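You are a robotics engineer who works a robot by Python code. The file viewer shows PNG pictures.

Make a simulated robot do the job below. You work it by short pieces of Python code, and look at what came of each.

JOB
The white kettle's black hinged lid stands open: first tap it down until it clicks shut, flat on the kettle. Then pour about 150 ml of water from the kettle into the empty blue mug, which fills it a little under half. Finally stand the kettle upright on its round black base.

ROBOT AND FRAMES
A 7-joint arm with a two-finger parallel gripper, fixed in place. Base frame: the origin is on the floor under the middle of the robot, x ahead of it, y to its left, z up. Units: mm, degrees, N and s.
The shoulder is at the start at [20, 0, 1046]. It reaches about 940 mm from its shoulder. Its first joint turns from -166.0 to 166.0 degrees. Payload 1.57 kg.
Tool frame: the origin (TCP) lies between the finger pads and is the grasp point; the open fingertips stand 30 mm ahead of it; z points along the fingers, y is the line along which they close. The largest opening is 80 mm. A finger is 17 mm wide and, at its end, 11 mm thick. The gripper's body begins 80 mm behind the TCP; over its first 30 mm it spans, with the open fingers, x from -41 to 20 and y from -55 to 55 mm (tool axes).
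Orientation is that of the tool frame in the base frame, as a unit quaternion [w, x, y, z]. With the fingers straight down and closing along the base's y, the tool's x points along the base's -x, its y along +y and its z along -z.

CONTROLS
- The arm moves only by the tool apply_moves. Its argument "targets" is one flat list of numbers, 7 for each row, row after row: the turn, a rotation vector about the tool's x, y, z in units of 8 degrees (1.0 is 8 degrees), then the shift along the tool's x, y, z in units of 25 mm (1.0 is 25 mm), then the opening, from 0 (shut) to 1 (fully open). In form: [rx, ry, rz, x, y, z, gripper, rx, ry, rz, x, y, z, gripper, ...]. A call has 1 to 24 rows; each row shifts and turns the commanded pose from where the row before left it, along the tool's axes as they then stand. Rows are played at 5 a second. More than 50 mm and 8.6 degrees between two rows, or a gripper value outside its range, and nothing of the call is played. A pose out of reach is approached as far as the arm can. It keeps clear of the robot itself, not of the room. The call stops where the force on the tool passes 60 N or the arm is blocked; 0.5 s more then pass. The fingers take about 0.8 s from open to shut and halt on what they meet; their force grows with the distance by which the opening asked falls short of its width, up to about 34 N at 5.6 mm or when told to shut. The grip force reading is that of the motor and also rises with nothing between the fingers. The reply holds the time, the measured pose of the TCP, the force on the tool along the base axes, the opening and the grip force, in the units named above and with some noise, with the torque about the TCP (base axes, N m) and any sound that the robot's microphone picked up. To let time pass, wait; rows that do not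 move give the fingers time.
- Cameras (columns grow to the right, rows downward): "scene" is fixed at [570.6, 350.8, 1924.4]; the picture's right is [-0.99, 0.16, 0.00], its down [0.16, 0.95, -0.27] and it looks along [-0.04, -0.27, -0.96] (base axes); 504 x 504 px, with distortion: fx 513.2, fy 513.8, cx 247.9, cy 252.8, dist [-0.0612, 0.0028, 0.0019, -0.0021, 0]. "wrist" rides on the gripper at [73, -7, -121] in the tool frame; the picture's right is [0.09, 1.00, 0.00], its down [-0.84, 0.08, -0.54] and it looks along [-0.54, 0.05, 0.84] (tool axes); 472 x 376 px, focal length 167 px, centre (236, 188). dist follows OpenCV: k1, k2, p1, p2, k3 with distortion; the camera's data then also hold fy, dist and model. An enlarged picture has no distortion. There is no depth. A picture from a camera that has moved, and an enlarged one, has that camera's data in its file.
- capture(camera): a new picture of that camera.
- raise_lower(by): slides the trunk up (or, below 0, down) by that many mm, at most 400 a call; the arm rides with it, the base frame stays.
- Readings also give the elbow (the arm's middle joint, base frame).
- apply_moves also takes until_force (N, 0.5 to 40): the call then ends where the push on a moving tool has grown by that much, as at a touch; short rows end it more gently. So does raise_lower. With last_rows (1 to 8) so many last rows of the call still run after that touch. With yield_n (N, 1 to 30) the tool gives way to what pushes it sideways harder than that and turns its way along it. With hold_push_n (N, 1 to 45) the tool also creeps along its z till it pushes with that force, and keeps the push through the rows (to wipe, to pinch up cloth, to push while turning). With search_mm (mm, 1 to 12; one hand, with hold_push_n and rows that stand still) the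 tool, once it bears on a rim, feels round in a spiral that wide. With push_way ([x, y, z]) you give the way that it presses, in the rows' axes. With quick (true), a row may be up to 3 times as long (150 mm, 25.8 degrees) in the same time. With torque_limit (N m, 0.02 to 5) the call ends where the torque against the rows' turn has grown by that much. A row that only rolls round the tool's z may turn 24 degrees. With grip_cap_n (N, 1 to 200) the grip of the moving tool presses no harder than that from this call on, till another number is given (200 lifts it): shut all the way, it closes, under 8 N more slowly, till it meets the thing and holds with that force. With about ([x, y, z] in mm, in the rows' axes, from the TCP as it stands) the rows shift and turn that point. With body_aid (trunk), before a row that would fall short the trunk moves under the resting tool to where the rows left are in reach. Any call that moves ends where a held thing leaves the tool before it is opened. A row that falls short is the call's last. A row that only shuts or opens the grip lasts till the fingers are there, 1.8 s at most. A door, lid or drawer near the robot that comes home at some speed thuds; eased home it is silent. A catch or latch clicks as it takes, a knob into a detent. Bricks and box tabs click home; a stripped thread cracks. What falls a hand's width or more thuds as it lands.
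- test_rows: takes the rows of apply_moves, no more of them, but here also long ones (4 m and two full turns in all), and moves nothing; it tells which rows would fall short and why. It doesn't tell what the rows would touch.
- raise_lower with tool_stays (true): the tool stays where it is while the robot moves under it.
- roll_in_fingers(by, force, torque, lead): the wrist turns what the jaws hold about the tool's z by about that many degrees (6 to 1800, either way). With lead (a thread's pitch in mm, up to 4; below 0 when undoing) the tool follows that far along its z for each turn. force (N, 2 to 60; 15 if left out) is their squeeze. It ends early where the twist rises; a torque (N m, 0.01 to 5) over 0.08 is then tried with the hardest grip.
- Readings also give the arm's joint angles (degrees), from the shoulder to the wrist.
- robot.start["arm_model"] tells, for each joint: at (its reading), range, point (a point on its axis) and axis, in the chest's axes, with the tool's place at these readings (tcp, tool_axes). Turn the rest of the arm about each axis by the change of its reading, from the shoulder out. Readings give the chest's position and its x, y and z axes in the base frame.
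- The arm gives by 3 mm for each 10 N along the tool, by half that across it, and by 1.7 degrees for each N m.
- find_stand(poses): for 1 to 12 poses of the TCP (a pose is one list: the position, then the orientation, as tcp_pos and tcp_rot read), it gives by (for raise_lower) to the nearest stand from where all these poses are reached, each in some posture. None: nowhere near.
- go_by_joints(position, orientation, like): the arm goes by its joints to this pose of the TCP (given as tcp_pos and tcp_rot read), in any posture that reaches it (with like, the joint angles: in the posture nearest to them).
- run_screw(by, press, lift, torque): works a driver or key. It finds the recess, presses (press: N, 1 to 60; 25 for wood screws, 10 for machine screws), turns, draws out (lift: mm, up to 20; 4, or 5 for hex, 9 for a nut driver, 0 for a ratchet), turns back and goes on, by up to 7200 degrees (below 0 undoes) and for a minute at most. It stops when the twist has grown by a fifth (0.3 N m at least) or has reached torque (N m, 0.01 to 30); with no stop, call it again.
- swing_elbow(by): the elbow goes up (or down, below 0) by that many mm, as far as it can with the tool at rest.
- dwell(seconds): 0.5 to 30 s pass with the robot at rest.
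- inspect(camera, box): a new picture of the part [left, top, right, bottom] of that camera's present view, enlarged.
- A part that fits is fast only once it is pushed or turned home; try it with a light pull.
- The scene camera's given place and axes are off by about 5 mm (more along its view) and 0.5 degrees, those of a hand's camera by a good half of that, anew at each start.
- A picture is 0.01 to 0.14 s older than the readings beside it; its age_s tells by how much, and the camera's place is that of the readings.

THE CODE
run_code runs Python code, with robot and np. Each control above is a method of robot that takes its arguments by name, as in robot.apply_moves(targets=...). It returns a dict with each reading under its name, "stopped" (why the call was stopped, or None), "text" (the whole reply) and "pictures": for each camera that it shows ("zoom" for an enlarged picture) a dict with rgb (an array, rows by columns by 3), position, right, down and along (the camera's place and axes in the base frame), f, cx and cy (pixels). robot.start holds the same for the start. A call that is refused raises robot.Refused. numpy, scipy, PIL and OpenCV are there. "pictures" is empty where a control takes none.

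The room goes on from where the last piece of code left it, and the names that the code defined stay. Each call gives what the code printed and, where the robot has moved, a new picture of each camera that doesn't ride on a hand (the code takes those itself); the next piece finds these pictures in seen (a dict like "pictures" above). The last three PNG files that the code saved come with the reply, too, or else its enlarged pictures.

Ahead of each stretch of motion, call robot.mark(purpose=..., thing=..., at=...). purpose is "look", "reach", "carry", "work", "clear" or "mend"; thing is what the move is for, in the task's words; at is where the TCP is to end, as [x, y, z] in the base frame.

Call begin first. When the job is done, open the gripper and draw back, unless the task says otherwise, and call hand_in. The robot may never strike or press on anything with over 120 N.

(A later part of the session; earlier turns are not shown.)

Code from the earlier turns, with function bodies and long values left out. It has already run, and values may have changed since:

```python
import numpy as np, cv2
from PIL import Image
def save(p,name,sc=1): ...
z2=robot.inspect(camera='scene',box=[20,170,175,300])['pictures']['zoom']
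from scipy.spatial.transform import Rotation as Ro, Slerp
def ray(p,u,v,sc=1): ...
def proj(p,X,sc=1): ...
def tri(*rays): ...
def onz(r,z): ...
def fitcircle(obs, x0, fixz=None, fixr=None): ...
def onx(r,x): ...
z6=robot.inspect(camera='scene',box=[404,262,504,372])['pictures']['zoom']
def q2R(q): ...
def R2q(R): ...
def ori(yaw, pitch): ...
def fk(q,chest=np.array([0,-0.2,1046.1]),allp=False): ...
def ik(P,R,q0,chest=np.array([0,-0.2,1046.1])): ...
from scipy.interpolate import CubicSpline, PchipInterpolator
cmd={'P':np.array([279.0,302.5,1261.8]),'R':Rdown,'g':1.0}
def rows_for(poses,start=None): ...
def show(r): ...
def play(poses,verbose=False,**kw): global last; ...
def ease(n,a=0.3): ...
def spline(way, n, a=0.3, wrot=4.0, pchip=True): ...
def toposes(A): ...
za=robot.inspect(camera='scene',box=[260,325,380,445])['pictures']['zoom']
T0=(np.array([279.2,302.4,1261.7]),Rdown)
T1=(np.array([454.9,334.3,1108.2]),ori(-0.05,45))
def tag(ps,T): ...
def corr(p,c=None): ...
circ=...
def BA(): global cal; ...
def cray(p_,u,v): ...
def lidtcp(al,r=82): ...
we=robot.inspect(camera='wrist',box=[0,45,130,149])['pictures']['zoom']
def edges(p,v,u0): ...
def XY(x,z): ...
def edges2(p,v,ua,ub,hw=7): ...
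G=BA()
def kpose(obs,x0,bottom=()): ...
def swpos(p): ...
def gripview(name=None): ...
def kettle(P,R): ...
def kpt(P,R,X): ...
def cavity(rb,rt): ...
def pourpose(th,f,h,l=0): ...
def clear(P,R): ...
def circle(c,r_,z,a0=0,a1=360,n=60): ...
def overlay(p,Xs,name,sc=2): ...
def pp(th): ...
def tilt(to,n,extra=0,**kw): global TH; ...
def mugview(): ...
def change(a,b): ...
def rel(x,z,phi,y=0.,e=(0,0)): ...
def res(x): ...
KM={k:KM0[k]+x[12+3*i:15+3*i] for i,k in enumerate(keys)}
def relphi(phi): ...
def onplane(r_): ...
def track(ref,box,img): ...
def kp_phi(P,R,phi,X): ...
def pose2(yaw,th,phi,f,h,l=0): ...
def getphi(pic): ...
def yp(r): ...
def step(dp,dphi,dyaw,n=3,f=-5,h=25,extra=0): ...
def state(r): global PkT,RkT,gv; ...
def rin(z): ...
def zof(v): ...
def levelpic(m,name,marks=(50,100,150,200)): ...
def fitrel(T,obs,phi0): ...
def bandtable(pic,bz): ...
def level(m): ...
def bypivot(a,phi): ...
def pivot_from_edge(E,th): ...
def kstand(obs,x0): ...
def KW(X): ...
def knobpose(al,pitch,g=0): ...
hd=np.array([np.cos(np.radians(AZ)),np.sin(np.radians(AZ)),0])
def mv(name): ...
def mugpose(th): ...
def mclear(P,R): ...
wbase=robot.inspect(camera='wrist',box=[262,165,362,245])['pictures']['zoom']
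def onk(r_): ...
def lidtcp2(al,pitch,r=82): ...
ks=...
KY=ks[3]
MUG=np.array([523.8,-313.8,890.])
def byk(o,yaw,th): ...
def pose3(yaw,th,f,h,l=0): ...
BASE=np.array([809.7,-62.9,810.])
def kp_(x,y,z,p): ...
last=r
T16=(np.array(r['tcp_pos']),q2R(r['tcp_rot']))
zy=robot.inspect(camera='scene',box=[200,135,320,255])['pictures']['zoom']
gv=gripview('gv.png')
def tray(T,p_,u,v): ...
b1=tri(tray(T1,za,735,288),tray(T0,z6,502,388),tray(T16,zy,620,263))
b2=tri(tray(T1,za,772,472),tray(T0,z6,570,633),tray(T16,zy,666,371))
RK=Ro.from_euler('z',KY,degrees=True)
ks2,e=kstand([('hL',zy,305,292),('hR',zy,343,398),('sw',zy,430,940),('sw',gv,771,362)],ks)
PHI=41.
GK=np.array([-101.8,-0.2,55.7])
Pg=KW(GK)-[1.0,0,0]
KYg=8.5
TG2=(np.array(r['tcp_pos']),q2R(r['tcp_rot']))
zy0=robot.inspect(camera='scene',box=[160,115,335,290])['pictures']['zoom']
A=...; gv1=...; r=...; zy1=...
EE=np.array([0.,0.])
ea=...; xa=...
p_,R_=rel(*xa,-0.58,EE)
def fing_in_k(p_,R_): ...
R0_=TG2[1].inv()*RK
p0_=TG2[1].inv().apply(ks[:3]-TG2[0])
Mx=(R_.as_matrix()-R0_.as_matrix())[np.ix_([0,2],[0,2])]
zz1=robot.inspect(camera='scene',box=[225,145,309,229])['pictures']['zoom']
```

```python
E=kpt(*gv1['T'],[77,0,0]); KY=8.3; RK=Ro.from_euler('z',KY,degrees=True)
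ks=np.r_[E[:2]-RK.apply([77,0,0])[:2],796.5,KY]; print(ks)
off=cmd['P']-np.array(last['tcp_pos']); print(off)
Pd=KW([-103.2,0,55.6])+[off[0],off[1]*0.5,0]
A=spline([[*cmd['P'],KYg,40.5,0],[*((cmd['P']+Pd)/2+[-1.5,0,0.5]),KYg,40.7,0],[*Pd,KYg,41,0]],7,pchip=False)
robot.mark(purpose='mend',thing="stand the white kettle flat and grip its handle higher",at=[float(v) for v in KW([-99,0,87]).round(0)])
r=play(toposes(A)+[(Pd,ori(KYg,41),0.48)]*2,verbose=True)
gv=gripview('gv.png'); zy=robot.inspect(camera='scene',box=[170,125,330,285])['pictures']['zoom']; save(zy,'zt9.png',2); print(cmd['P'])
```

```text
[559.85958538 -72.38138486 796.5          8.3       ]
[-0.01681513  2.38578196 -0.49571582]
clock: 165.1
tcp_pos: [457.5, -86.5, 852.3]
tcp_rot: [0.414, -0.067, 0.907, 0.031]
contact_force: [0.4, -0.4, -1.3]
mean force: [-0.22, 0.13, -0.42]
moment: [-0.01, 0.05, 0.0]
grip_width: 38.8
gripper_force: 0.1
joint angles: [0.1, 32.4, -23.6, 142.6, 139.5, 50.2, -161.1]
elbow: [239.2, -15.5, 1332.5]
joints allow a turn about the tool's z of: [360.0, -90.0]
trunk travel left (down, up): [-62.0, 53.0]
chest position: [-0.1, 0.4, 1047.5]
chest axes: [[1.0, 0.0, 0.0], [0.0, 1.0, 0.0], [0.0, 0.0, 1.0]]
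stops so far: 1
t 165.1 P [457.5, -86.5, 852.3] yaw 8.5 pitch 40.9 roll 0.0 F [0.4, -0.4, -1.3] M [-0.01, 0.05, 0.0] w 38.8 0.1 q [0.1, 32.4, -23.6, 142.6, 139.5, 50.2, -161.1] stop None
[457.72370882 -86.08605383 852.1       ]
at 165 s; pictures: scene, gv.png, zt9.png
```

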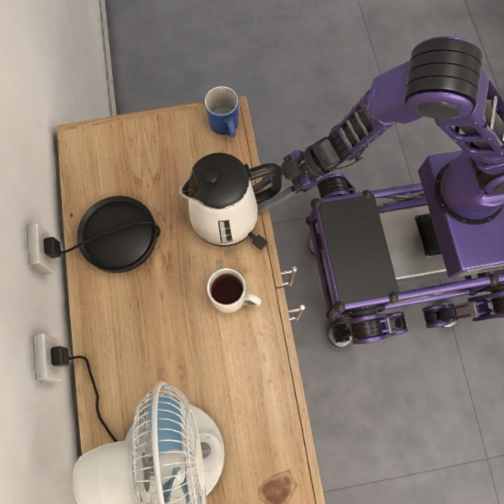

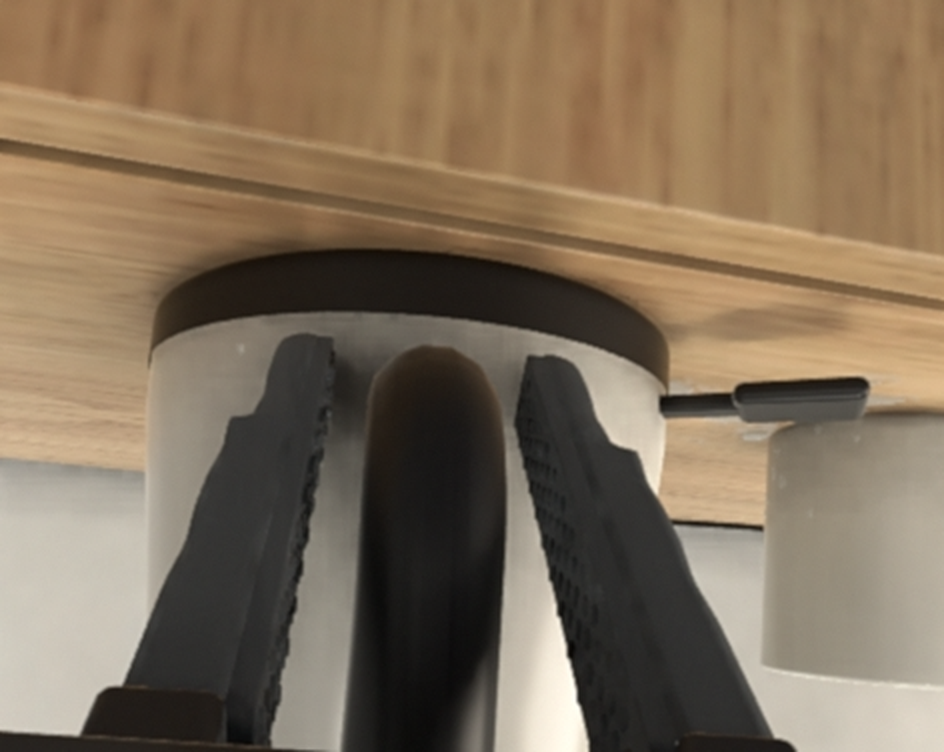

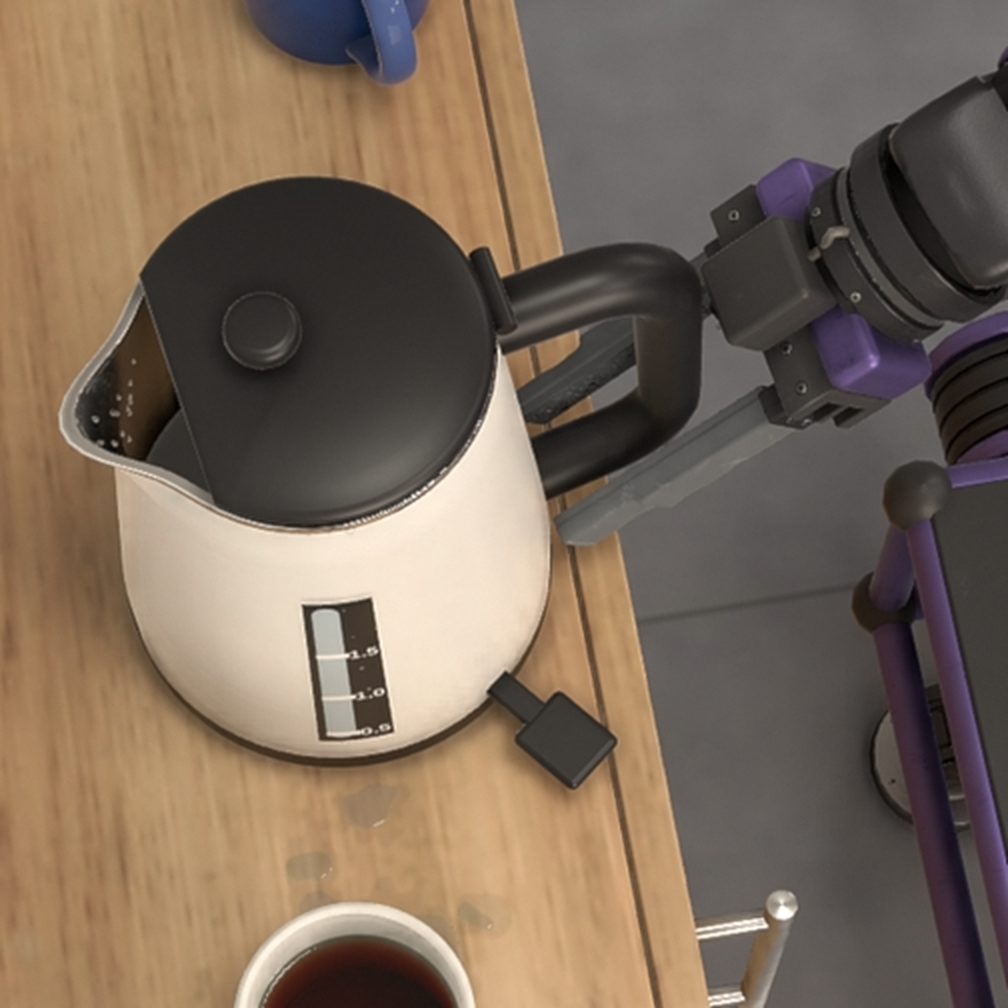

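```python
ks,e=kstand([('knob',zy,262,331),('hL',zy,479,251),('hR',zy,505,328),('sw',zy,565,738),('sw',gv,803,402),('lidL',zy,140,276),('lidR',zy,215,504),('spout',zy,59,421)],ks); print(ks,e); KY=ks[3]; RK=Ro.from_euler('z',KY,degrees=True)
PHI=43.; GK=np.array([-98.2,-0.2,91.]); Pg=KW(GK); print(Pg,fing_in_k(-ori(0,PHI).inv().apply(GK),ori(0,PHI).inv()))
KYg=float(np.clip(KY,8,9))
A=spline([[*cmd['P'],8.5,41,0.48],[*Pg,KYg,PHI,0.42]],5)
r=play(toposes(A)+[(Pg,ori(KYg,PHI),0)]*2,verbose=False)
TG2=(np.array(r['tcp_pos']),q2R(r['tcp_rot']))
gv0=gripview('gv0.png')
if 19<r['grip_width']<27 and not r['stopped'] and np.linalg.norm(r['contact_force'])<9:
    Pl=Pg+[4,0,45]
    robot.mark(purpose='carry',thing="the white kettle, to the blue mug",at=[float(v) for v in Pl.round(0)])
    A=spline([[*Pg,KYg,PHI,0],[*Pl,KYg,PHI-0.5,0]],7); r=play(toposes(A)+[toposes(A)[-1]]*3,verbose=True)
    gv1=gripview('gv.png'); zy1=robot.inspect(camera='scene',box=[160,105,335,280])['pictures']['zoom']; save(zy1,'zt9.png',2)
```

```text
[561.1393907  -70.94149472 796.00203938   8.88831756] 1.5
[464.14953797 -86.31187101 887.00203938] [[-70.4, 76.8], [-82.1, 64.3], [-98.2, 91.0], [-121.6, 112.8], [-129.4, 174.8]]
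t 167.2 P [465.4, -87.8, 889.1] yaw 9.1 pitch 42.9 roll -0.1 F [-0.5, 0.6, -0.5] M [0.06, -0.3, 0.08] w 22.6 33.9 q [-0.6, 24.2, -24.0, 141.4, 132.1, 40.3, -154.5] stop None
clock: 170.5
tcp_pos: [468.7, -85.7, 932.8]
tcp_rot: [0.4, -0.074, 0.913, 0.032]
contact_force: [-0.2, 0.6, -13.5]
mean force: [-0.21, -0.07, -12.94]
moment: [-0.15, 1.01, 0.0]
grip_width: 22.6
gripper_force: 34.1
joint angles: [-0.6, 15.6, -23.5, 140.3, 123.4, 32.6, -145.8]
elbow: [149.8, -12.8, 1382.6]
joints allow a turn about the tool's z of: [360.0, -30.0]
trunk travel left (down, up): [-62.0, 53.0]
chest position: [0.8, -1.4, 1048.1]
chest axes: [[1.0, 0.0, -0.0008], [0.0, 1.0, 0.0001], [0.0008, -0.0001, 1.0]]
stops so far: 1
t 170.5 P [468.7, -85.7, 932.8] yaw 9.2 pitch 42.7 roll -0.0 F [-0.2, 0.6, -13.5] M [-0.15, 1.01, 0.0] w 22.6 34.1 q [-0.6, 15.6, -23.5, 140.3, 123.4, 32.6, -145.8] stop None
at 171 s; pictures: scene, gv0.png, gv.png, zt9.png
```

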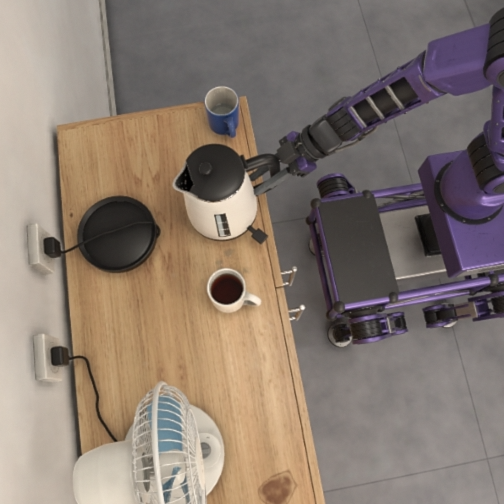

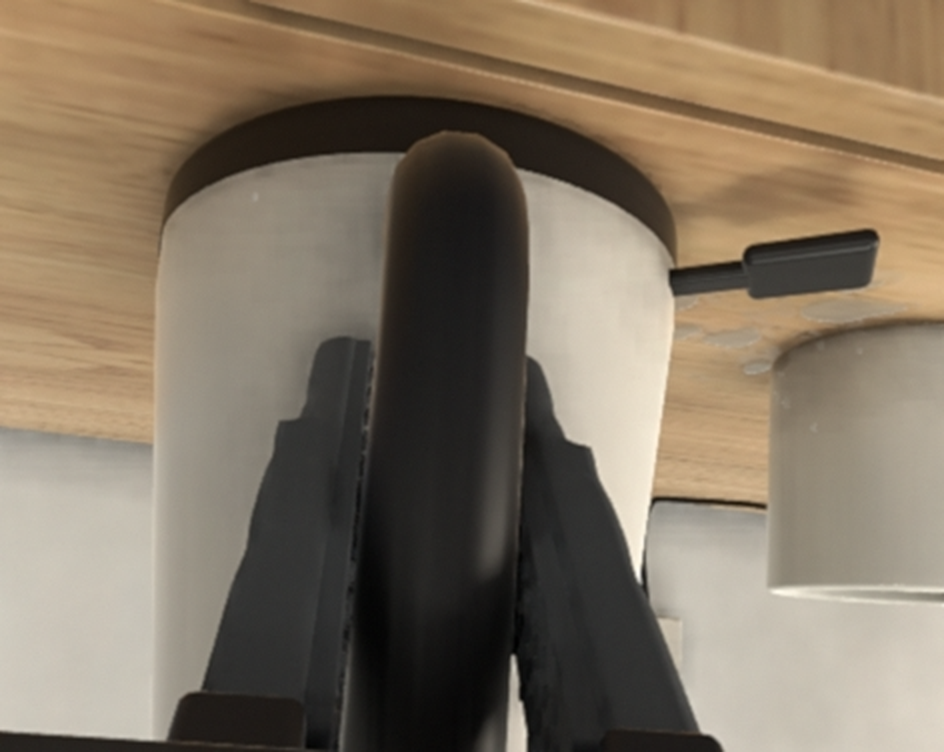

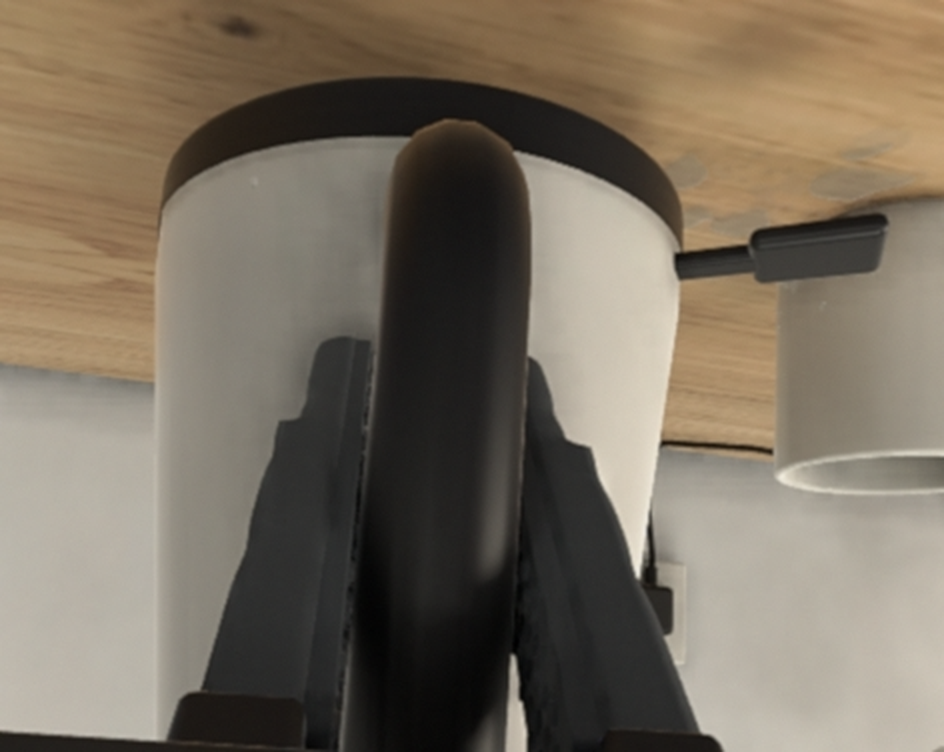

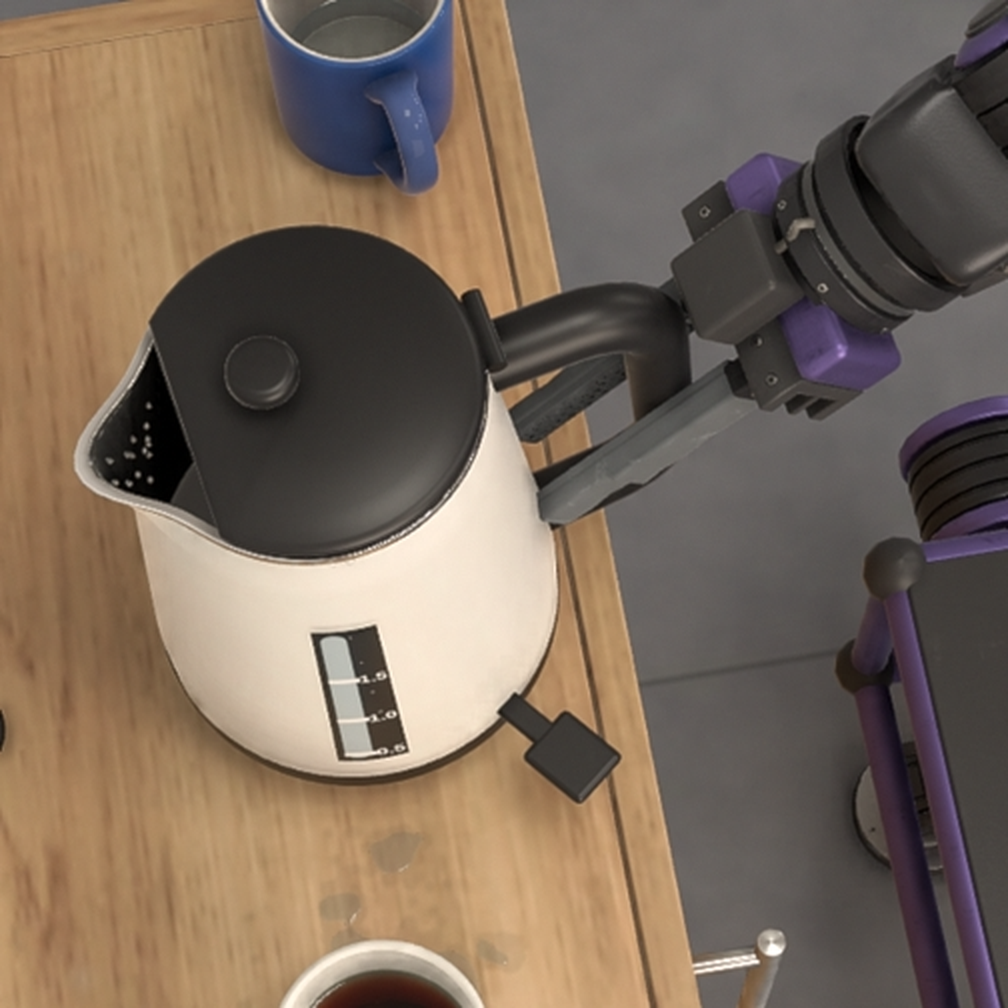

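```python
xa,ea=fitrel(gv1['T'],[('knob',zy1,261,372),('hL',zy1,470,293),('hR',zy1,495,366),('sw',zy1,572,756),('sw',gv1,821,250),('lidL',zy1,148,325),('lidR',zy1,220,540),('spout',zy1,75,466)],40)
p_,R_=rel(*xa,-0.3,EE); print(xa,ea,fing_in_k(p_,R_)); PHI=xa[2]
PK=np.array([-122,0,113.]); PT=p_+R_.apply(PK); PkT,RkT=relphi(PHI)
PHS=np.arange(25,60,0.1); TAB=bandtable(gv1,17); print(getphi(gv1),getphi(gv0)); DPH=PHI-getphi(gv1)[0]
HS2=np.array([[x,y,z] for x in(-20,20) for y in(-48,0,48) for z in(-80,-120)]+[[x,y,z] for x in(60,100) for y in(-25,10) for z in(-110,-145)])
def hclear(P,R):
    X=P+R.apply(HS2); out=[]
    for c,rad,top in((G['white'],42,894),(MUG,41,891),(MUG+55*hd,22,884)):
        dr=np.hypot(X[:,0]-c[0],X[:,1]-c[1])-rad; out.append(np.hypot(np.maximum(dr,0),np.maximum(X[:,2]-top,0)).min())
    return int(min(out))
PYW=25.
Pe,Re,_=pose3(PYW,52,-26,48); P2=pose3(22,35,-62,95,l=22)[0]; print(Pe,P2)
way=[[*cmd['P'],KYg,42.5,0],[435,-125,1010,11,47,0],[365,-250,1035,16,58,0],[*P2,22,35+PHI,0],[*Pe,PYW,52+PHI,0]]
A=spline(way,24,a=0.3,pchip=False); seq=toposes(A)
for a,(P,R,_) in zip(A,seq): print(a[:5].round(0).tolist(),clear(P,R),hclear(P,R))
print(robot.test_rows(targets=rows_for(seq))['text'])
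tail=[pose3(PYW,62,-14,30),pose3(PYW,72,-8,23),pose3(PYW,80,-8,23),pose3(PYW,50,-40,70),byk([440,-200,890],18,20),byk([650,-90,880],15,3),byk(BASE+[0,0,40],15,0),byk(BASE,15,0)]
print(robot.test_rows(targets=rows_for(seq[1::2]+tail))['text'])
```

```text
[  7.67649466 133.10083365  40.14870659] 1.853928957915457 [[-68.3, 78.9], [-79.4, 65.8], [-96.8, 91.7], [-121.2, 112.3], [-132.1, 173.8]]
(40.8, 88) (42.89, 83)
[ 323.50932245 -406.1331685  1012.42055407] [ 265.03918051 -393.57843914  999.28878418]
[467.0, -87.0, 935.0, 9.0, 43.0] [ 76. 124.  91.  39.] 163
[464.0, -90.0, 944.0, 9.0, 43.0] [ 79. 121.  87.  46.] 168
[459.0, -95.0, 957.0, 9.0, 44.0] [ 85. 116.  82.  58.] 176
[452.0, -103.0, 975.0, 10.0, 45.0] [ 93. 108.  74.  73.] 188
[443.0, -113.0, 994.0, 10.0, 46.0] [105.  98.  65.  89.] 203
[434.0, -126.0, 1011.0, 11.0, 47.0] [121.  87.  58. 102.] 217
[424.0, -144.0, 1025.0, 12.0, 49.0] [142.  75.  51. 111.] 229
[414.0, -165.0, 1034.0, 13.0, 51.0] [167.  61.  45. 114.] 239
[402.0, -189.0, 1038.0, 14.0, 53.0] [195.  46.  38. 112.] 244
[388.0, -215.0, 1039.0, 15.0, 55.0] [224.  32.  28. 108.] 249
[371.0, -241.0, 1036.0, 16.0, 57.0] [255.  19.  18. 100.] 255
[351.0, -268.0, 1032.0, 17.0, 59.0] [288.  14.  17.  91.] 260
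[330.0, -294.0, 1025.0, 18.0, 61.0] [320.  24.  38.  80.] 268
[308.0, -320.0, 1018.0, 18.0, 63.0] [351.  42.  63.  74.] 277
[288.0, -343.0, 1011.0, 19.0, 65.0] [378.  60.  87.  77.] 288
[273.0, -363.0, 1005.0, 20.0, 68.0] [399.  76. 106.  86.] 296
[265.0, -380.0, 1001.0, 21.0, 71.0] [413.  86. 119.  96.] 301
[264.0, -392.0, 999.0, 22.0, 75.0] [418.  88. 119. 100.] 300
[273.0, -400.0, 1001.0, 23.0, 79.0] [417.  79. 106.  98.] 291
[287.0, -403.0, 1004.0, 23.0, 83.0] [412.  66.  93.  94.] 280
[302.0, -405.0, 1007.0, 24.0, 87.0] [407.  54.  82.  88.] 269
[314.0, -406.0, 1010.0, 25.0, 90.0] [403.  46.  74.  84.] 260
[321.0, -406.0, 1012.0, 25.0, 92.0] [401.  41.  69.  82.] 256
[324.0, -406.0, 1012.0, 25.0, 92.0] [400.  40.  68.  81.] 254
every row is in reach
every row is in reach
at 171 s; pictures: scene
```

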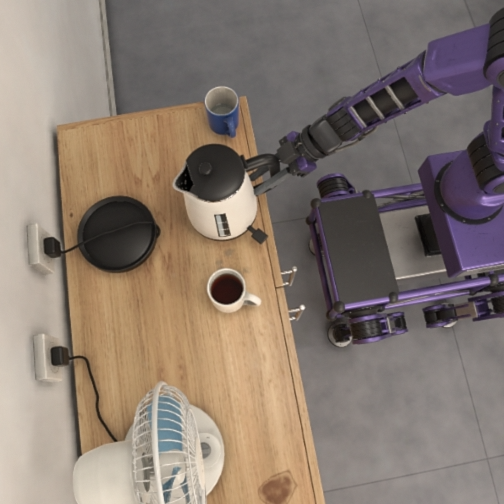

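```python
Pe,Re,_=pose3(PYW,56,-20,40)
way=[[*cmd['P'],KYg,42.5,0],[440,-122,1018,11,47,0],[378,-242,1072,16,58,0],[328,-352,1052,21,74,0],[*Pe,PYW,56+PHI,0]]
A=spline(way,24,a=0.3,pchip=False); seq=toposes(A)
cl=np.array([clear(P,R) for P,R,_ in seq]); print(cl.min(0),cl[:,1])
t1=robot.test_rows(targets=rows_for(seq))['text']; t2=robot.test_rows(targets=rows_for(seq[1::2]+tail))['text']; print(t1,t2)
if cl[:,:3].min()>=28 and t1.startswith('every') and t2.startswith('every'):
    robot.mark(purpose='carry',thing="the white kettle, to the blue mug",at=[float(v) for v in Pe.round(0)])
    r=play(seq,verbose=True); print(cmd['P'])
    r=robot.dwell(seconds=2); last=r; print(r['mean force']); show(r)
    gv=gripview('gv.png'); print(getphi(gv)); m6=mugview(); print(level(m6))
    overlay(m6,[(kpt(*gv['T'],KM['spout']),(255,0,0)),(circle(MUG,39.8,890),(0,255,0))],'m0.png')
    print(robot.test_rows(targets=rows_for(tail))['text'])
```

```text
[76. 31. 42. 39.] [124. 122. 118. 112. 104.  95.  87.  79.  71.  64.  57.  50.  41.  33.
  31.  39.  47.  53.  55.  52.  48.  43.  35.  33.]
every row is in reach every row is in reach
clock: 177.5
tcp_pos: [334.1, -401.5, 1019.3]
tcp_rot: [-0.051, -0.216, 0.975, -0.011]
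contact_force: [0.4, -0.9, -12.4]
moment: [-0.16, 0.38, -0.03]
grip_width: 22.6
gripper_force: 34.2
joint angles: [3.3, 46.0, -73.9, 90.5, 39.1, 76.4, -106.1]
elbow: [285.5, -50.1, 1289.1]
joints allow a turn about the tool's z of: [300.0, -90.0]
trunk travel left (down, up): [-62.0, 53.0]
chest position: [0.6, -1.7, 1048.1]
chest axes: [[1.0, 0.0, -0.0006], [0.0, 1.0, 0.0006], [0.0006, -0.0006, 1.0]]
stops so far: 1
t 177.5 P [334.1, -401.5, 1019.3] yaw 25.0 pitch 96.0 roll 0.0 F [0.4, -0.9, -12.4] M [-0.16, 0.38, -0.03] w 22.6 34.2 q [3.3, 46.0, -73.9, 90.5, 39.1, 76.4, -106.1] stop None
[ 334.08160341 -401.20323292 1017.81015999]
[0.03, -0.06, -12.95]
t 179.5 P [333.9, -401.5, 1019.4] yaw 25.1 pitch 96.0 roll -0.1 F [-0.5, 0.6, -13.3] M [-0.18, 0.35, -0.02] w 22.6 33.9 q [3.3, 46.0, -73.9, 90.6, 39.1, 76.4, -106.2] stop None
(40.75, 104)
(81, 0.084)
every row is in reach
at 179 s; pictures: scene, gv.png, m0.png
```

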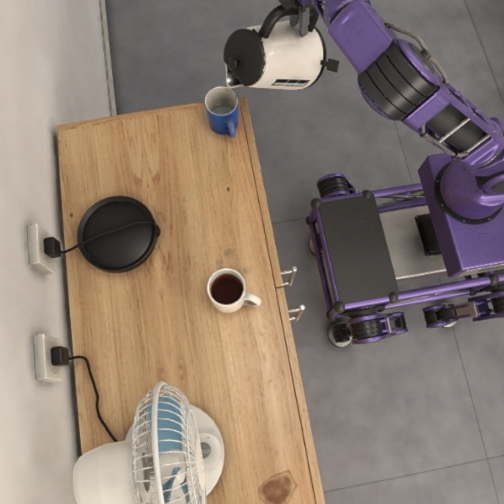

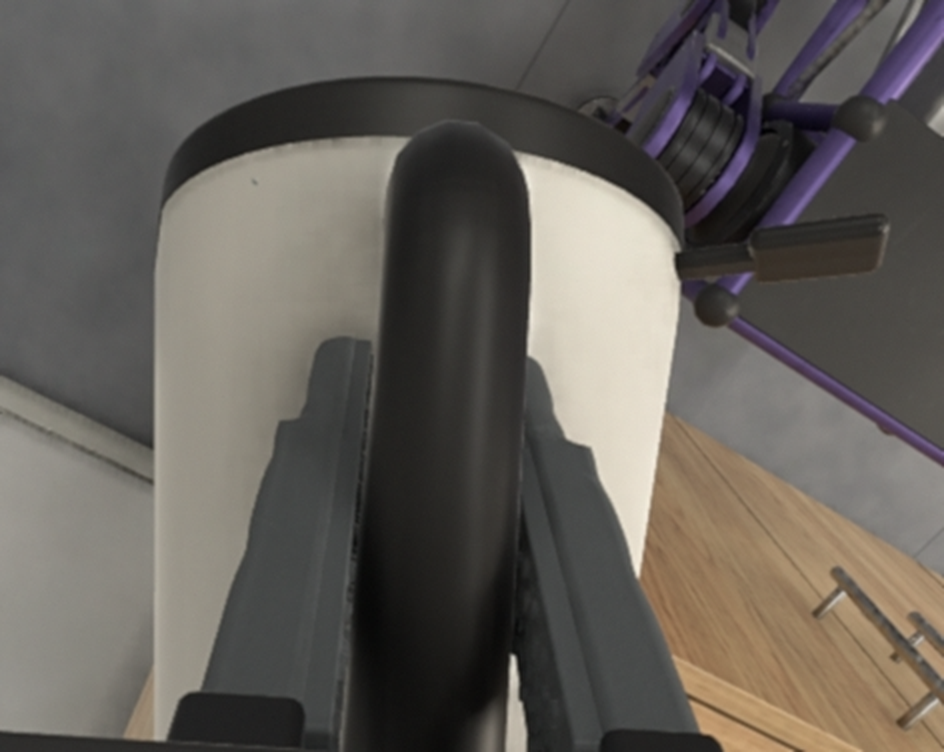

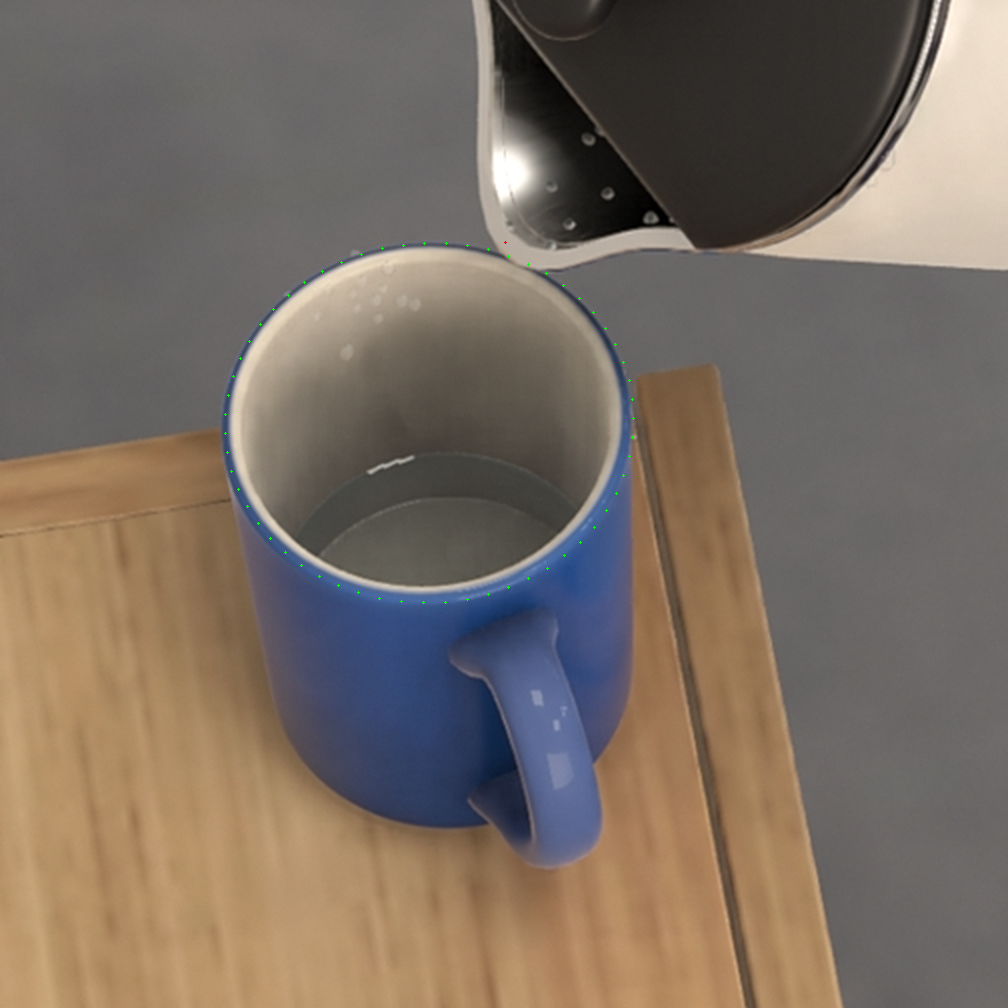

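```python
fI=PchipInterpolator([40,56,64,72,90],[-50,-20,-12,-8,-8]); hI=PchipInterpolator([40,56,64,72,90],[85,40,27,20,19])
def pp(th): return pose3(PYW,th,float(fI(th)),float(hI(th)))
TH=56.
robot.mark(purpose='work',thing="pour water from the kettle into the blue mug, up to about 150 ml",at=[float(v) for v in pp(77.5)[0].round(0)])
pr=PchipInterpolator([0,1,4,8,11,15],[56,56.8,63.5,71.5,74.5,76.0])
r=play([pp(float(pr(k))) for k in range(1,16)]); TH=76.
ims=[]
for it in range(3):
    m=mugview(); L=level(m); ims.append(m); print(r['clock'],L)
    if L[0]>=143: r=tilt(TH-7,3); break
    if it<2: r=robot.dwell(seconds=0.5); last=r; print(r['mean force'])
gv=gripview(); print(getphi(gv),'tilt',yp(r)[1]-getphi(gv)[0]-DPH)
Image.fromarray(np.vstack([levelpic(i,None) for i in (ims[0],ims[-1])])).save('lv0.png'); save(m,'m3.png',1)
```

```text
t 183.2 P [381.9, -378.3, 1057.8] yaw 24.8 pitch 116.0 roll -0.1 F [-0.5, -0.7, -12.6] M [0.0, 0.03, -0.02] w 22.6 34.3 q [-3.2, 55.4, -78.9, 76.5, 27.9, 86.9, -93.3] stop None
183.2 (98, 0.074)
[0.16, 0.26, -13.18]
184.0 (102, 0.07)
[-0.18, -0.11, -12.89]
184.8 (106, 0.075)
(40.77, 104) tilt 75.92251288103189
at 185 s; pictures: scene, lv0.png, m3.png
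```

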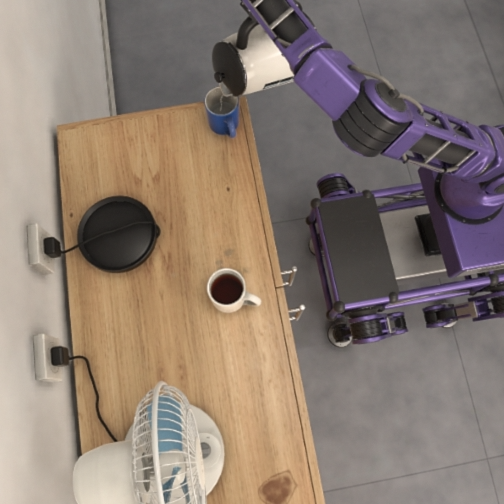

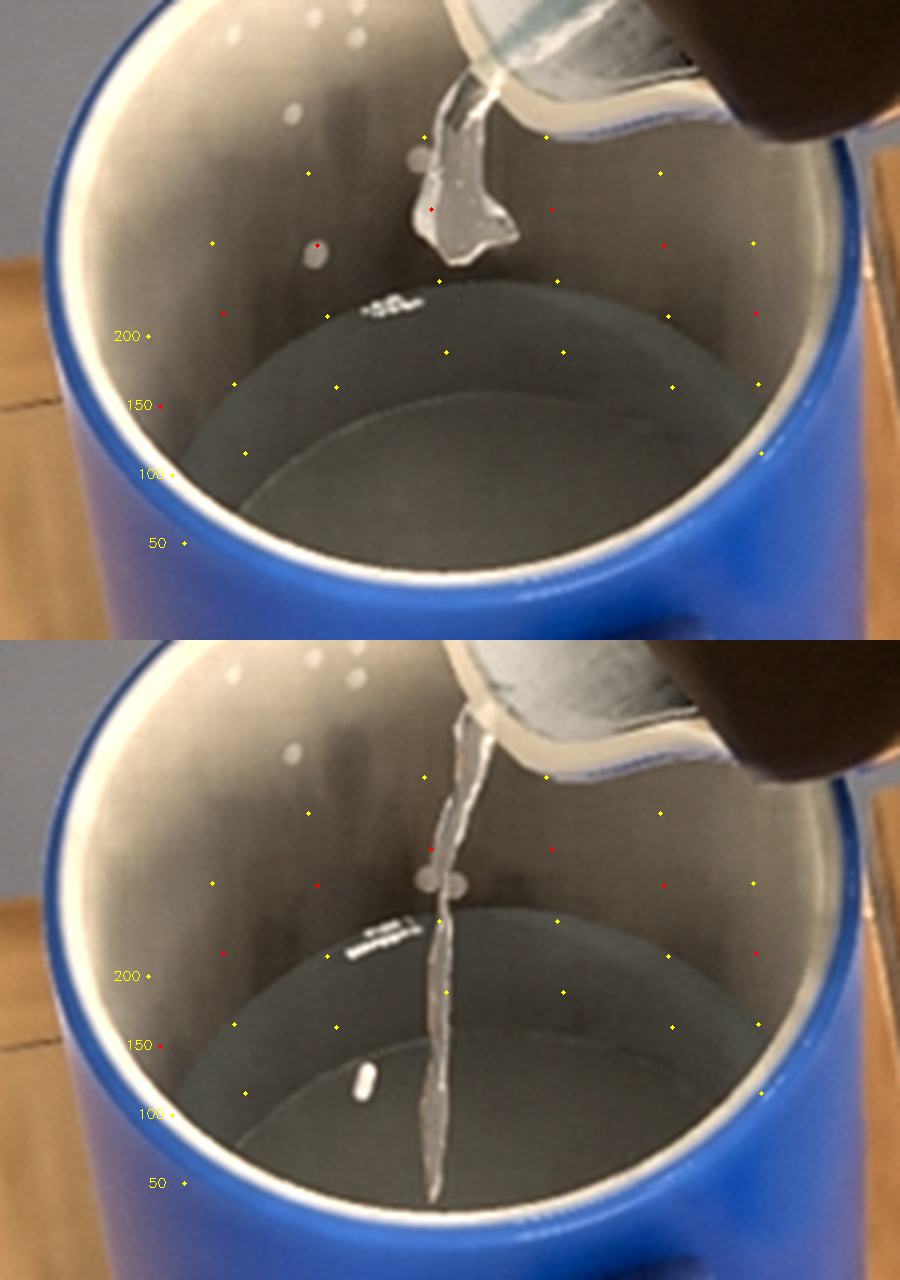

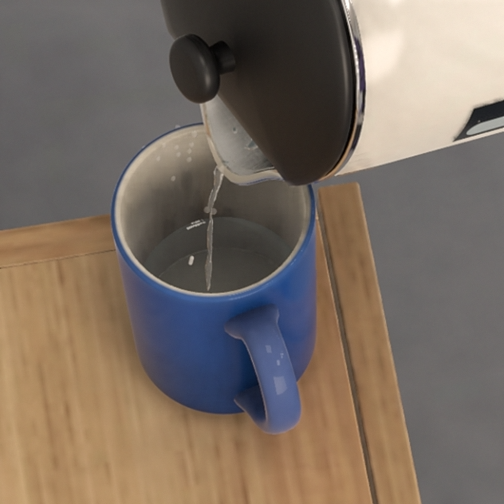

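```python
r=tilt(77.9,4); ims=[]; done=False
for it in range(5):
    m=mugview(); L=level(m); ims.append(m); print(r['clock'],L)
    if L[0]>=151: done=True; break
    if it<4: r=robot.dwell(seconds=0.5); last=r; print(r['mean force'])
if done:
    r=tilt(68,5); r=robot.dwell(seconds=3); last=r; print(r['mean force']); m=mugview(); ims.append(m); print('final',level(m))
Image.fromarray(np.vstack([levelpic(i,None) for i in ims[-2:]])).save('lv0.png'); save(m,'m3.png',1)
```

```text
t 190.4 P [386.9, -374.9, 1061.9] yaw 24.8 pitch 118.1 roll 0.0 F [-0.3, 0.4, -12.1] M [0.01, 0.01, 0.01] w 22.6 34.2 q [-3.4, 56.2, -79.1, 74.9, 26.7, 88.3, -92.5] stop None
190.4 (128, 0.072)
[-0.08, -0.15, -12.36]
191.2 (138, 0.078)
[0.09, -0.02, -12.44]
192.0 (146, 0.074)
[0.11, -0.05, -12.26]
192.8 (152, 0.08)
t 194.5 P [363.7, -385.8, 1039.1] yaw 25.2 pitch 108.4 roll -0.0 F [-0.4, 0.4, -11.8] M [-0.05, 0.16, 0.03] w 22.6 34.0 q [-1.9, 51.2, -76.5, 83.4, 31.3, 81.1, -96.9] stop None
[0.03, -0.04, -12.25]
final (150, 0.092)
at 198 s; pictures: scene, lv0.png, m3.png
```

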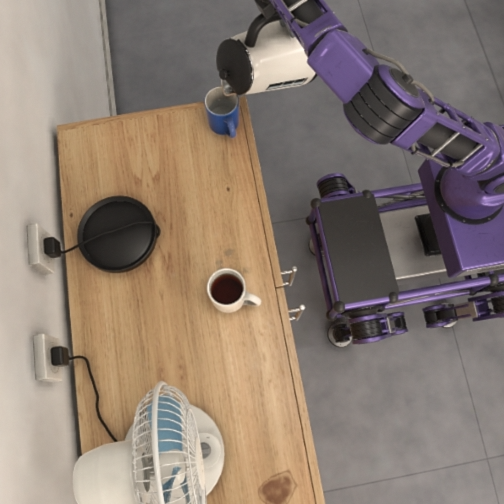

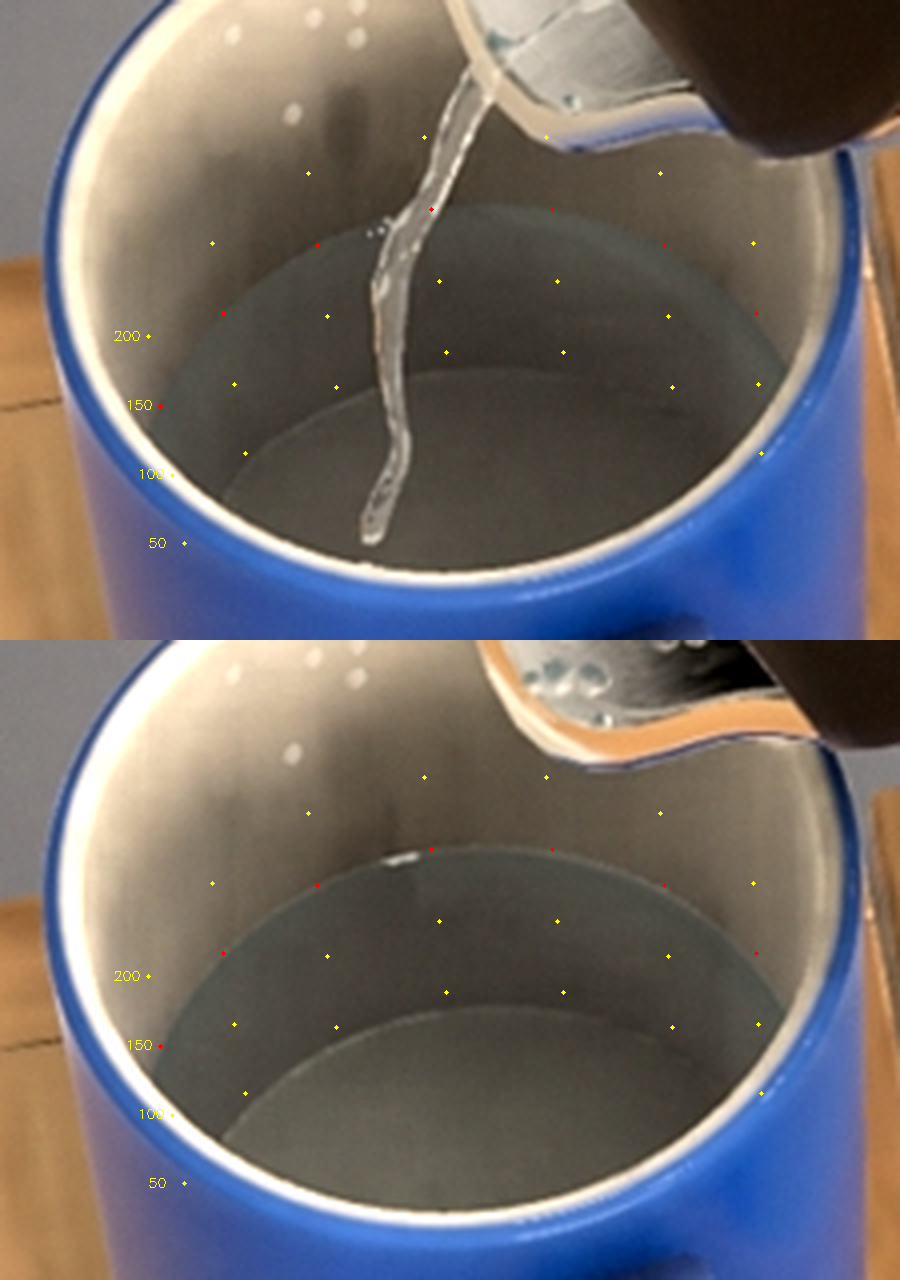

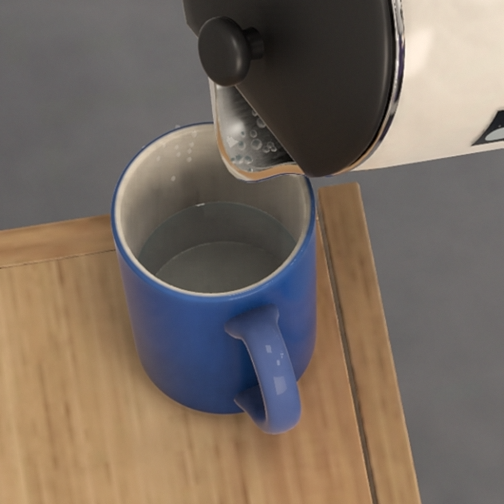

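```python
ob=[cray(*o) for o in circ['base']]+[cray(wbase,u,v) for u,v in [(786,330),(745,188),(650,115),(520,90),(400,102),(300,150),(200,260),(410,664),(300,648),(550,630),(650,565),(740,472)]]
print('rim',fitcircle(ob,[810,-63,820,90]))
oi=[cray(z2,u,v) for u,v in [(640,290),(414,510),(500,340),(770,325),(450,395),(440,620)]]+[cray(wbase,u,v) for u,v in [(731,330),(700,215),(400,620),(300,601),(520,597),(620,536),(690,460)]]+[cray(we,u,v) for u,v in [(133,255),(200,345),(300,419),(450,491),(720,551),(810,520)]]
print('floor',fitcircle(oi,[810,-63,810,79]))
bc=fitcircle(ob,[810,-63,820,90])[0]; BASE=np.array([bc[0],bc[1],810.])
BY=18.
Pb=byk(BASE+[0,0,32],BY,0)[0]; print(Pb)
way=[[*cmd['P'],PYW,68+PHI,0],[340,-372,1062,24,42+PHI,0],[385,-262,1076,22,20+PHI,0],[490,-150,1050,20,6+PHI,0],[640,-103,1000,BY,1+PHI,0],[*(Pb+[-4,-1,26]),BY,PHI,0],[*Pb,BY,PHI,0]]
A=spline(way,30,a=0.3,pchip=False); seq=toposes(A)
for a,(P,R,_) in zip(A,seq): print(a[:5].round(0).tolist(),clear(P,R),hclear(P,R))
print(robot.test_rows(targets=rows_for(seq[1::2]+[byk(BASE,BY,0)]))['text'])
```

```text
rim (array([808.6, -62.2, 820.2,  89.3]), np.float64(1.31))
floor (array([808.2, -62.8, 815.5,  78.1]), np.float64(2.04))
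[716.45533666 -91.82417735 933.68761979]
[363.0, -387.0, 1038.0, 25.0, 107.0] [378.  23.  44.  90.] 236
[361.0, -387.0, 1040.0, 25.0, 105.0] [378.  29.  48.  91.] 241
[357.0, -387.0, 1043.0, 25.0, 102.0] [380.  39.  58.  93.] 249
[352.0, -386.0, 1047.0, 25.0, 98.0] [382.  47.  73.  94.] 259
[346.0, -384.0, 1052.0, 24.0, 93.0] [384.  54.  89.  94.] 271
[342.0, -380.0, 1057.0, 24.0, 87.0] [387.  58.  93.  93.] 282
[340.0, -371.0, 1063.0, 24.0, 82.0] [387.  57.  91.  94.] 291
[342.0, -355.0, 1067.0, 24.0, 76.0] [378.  48.  81.  98.] 295
[349.0, -335.0, 1072.0, 23.0, 71.0] [359.  36.  64. 106.] 295
[359.0, -311.0, 1074.0, 23.0, 67.0] [333.  29.  46. 117.] 292
[372.0, -285.0, 1076.0, 22.0, 63.0] [302.  37.  43. 126.] 287
[386.0, -260.0, 1076.0, 22.0, 60.0] [271.  47.  50. 134.] 277
[403.0, -235.0, 1074.0, 22.0, 57.0] [239.  58.  60. 140.] 267
[420.0, -213.0, 1071.0, 21.0, 54.0] [210.  68.  69. 144.] 256
[439.0, -192.0, 1066.0, 21.0, 51.0] [183.  76.  75. 146.] 245
[459.0, -173.0, 1060.0, 21.0, 49.0] [160.  85.  79. 146.] 235
[480.0, -157.0, 1053.0, 20.0, 47.0] [140.  96.  83. 145.] 223
[503.0, -143.0, 1046.0, 20.0, 45.0] [125. 109.  91. 142.] 210
[527.0, -131.0, 1037.0, 19.0, 44.0] [114. 122. 102. 137.] 191
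[552.0, -122.0, 1028.0, 19.0, 43.0] [108. 138. 116. 130.] 172
[579.0, -115.0, 1019.0, 18.0, 42.0] [ 95. 155. 134. 123.] 155
[608.0, -108.0, 1009.0, 18.0, 42.0] [ 86. 175. 152. 116.] 141
[638.0, -103.0, 1001.0, 18.0, 41.0] [ 86. 187. 164. 109.] 131
[667.0, -99.0, 992.0, 18.0, 41.0] [ 94. 201. 179. 102.] 126
[691.0, -96.0, 982.0, 18.0, 40.0] [105. 214. 193.  93.] 124
[707.0, -94.0, 970.0, 18.0, 40.0] [114. 223. 202.  81.] 122
[714.0, -93.0, 956.0, 18.0, 40.0] [119. 227. 206.  67.] 117
[716.0, -92.0, 944.0, 18.0, 40.0] [120. 228. 207.  55.] 110
[716.0, -92.0, 936.0, 18.0, 40.0] [120. 229. 207.  48.] 105
[716.0, -92.0, 934.0, 18.0, 40.0] [121. 229. 208.  45.] 103
every row is in reach
at 198 s; pictures: scene
```

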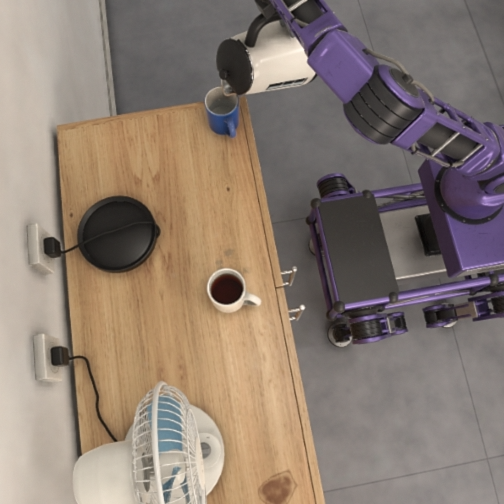

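```python
way[1][2]+=5; way[2][2]+=9
A=spline(way,24,a=0.3,pchip=False); seq=toposes(A); print(np.array([clear(P,R) for P,R,_ in seq])[2:].min(0))
rw=np.array(rows_for(seq)).reshape(-1,7); print(np.linalg.norm(rw[:,:3],axis=1).max()*8)
robot.mark(purpose='carry',thing="the white kettle, onto its round black base",at=[float(v) for v in byk(BASE,BY,0)[0].round(0)])
r=play(seq,verbose=True); print(cmd['P'])
gv=gripview(); print(getphi(gv)); o_,Rr=kettle(*gv['T']); print(o_,Rr.as_euler('ZYX',degrees=True))
overlay(gv,[(circle(BASE,89.5,820),(255,0,0)),(circle(BASE,89.5,797),(0,255,0))],'gv.png')
zb2=robot.inspect(camera='scene',box=[20,130,190,300])['pictures']['zoom']; save(zb2,'zt9.png',2)
```

```text
[85. 37. 52. 45.]
7.0318993826052285
clock: 203.7
tcp_pos: [716.4, -91.4, 935.9]
tcp_rot: [0.418, -0.141, 0.895, 0.064]
contact_force: [-0.2, 0.7, -12.7]
moment: [-0.25, 0.92, -0.01]
grip_width: 22.6
gripper_force: 34.0
joint angles: [-16.0, 52.3, -47.3, 90.6, 106.8, 50.0, -103.0]
elbow: [317.1, 54.8, 1246.3]
joints allow a turn about the tool's z of: [270.0, -110.0]
trunk travel left (down, up): [-62.0, 53.0]
chest position: [1.0, -1.4, 1048.0]
chest axes: [[1.0, 0.0, -0.001], [0.0, 1.0, 0.0001], [0.001, -0.0001, 1.0]]
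stops so far: 1
t 203.7 P [716.4, -91.4, 935.9] yaw 17.8 pitch 40.0 roll -0.2 F [-0.2, 0.7, -12.7] M [-0.25, 0.92, -0.01] w 22.6 34.0 q [-16.0, 52.3, -47.3, 90.6, 106.8, 50.0, -103.0] stop None
[716.45533666 -91.82417735 933.68761979]
(40.49, 90)
[809.01702436 -62.26687107 844.53152576] [17.81772668 -0.18774428 -0.19004625]
at 204 s; pictures: scene, gv.png, zt9.png
```

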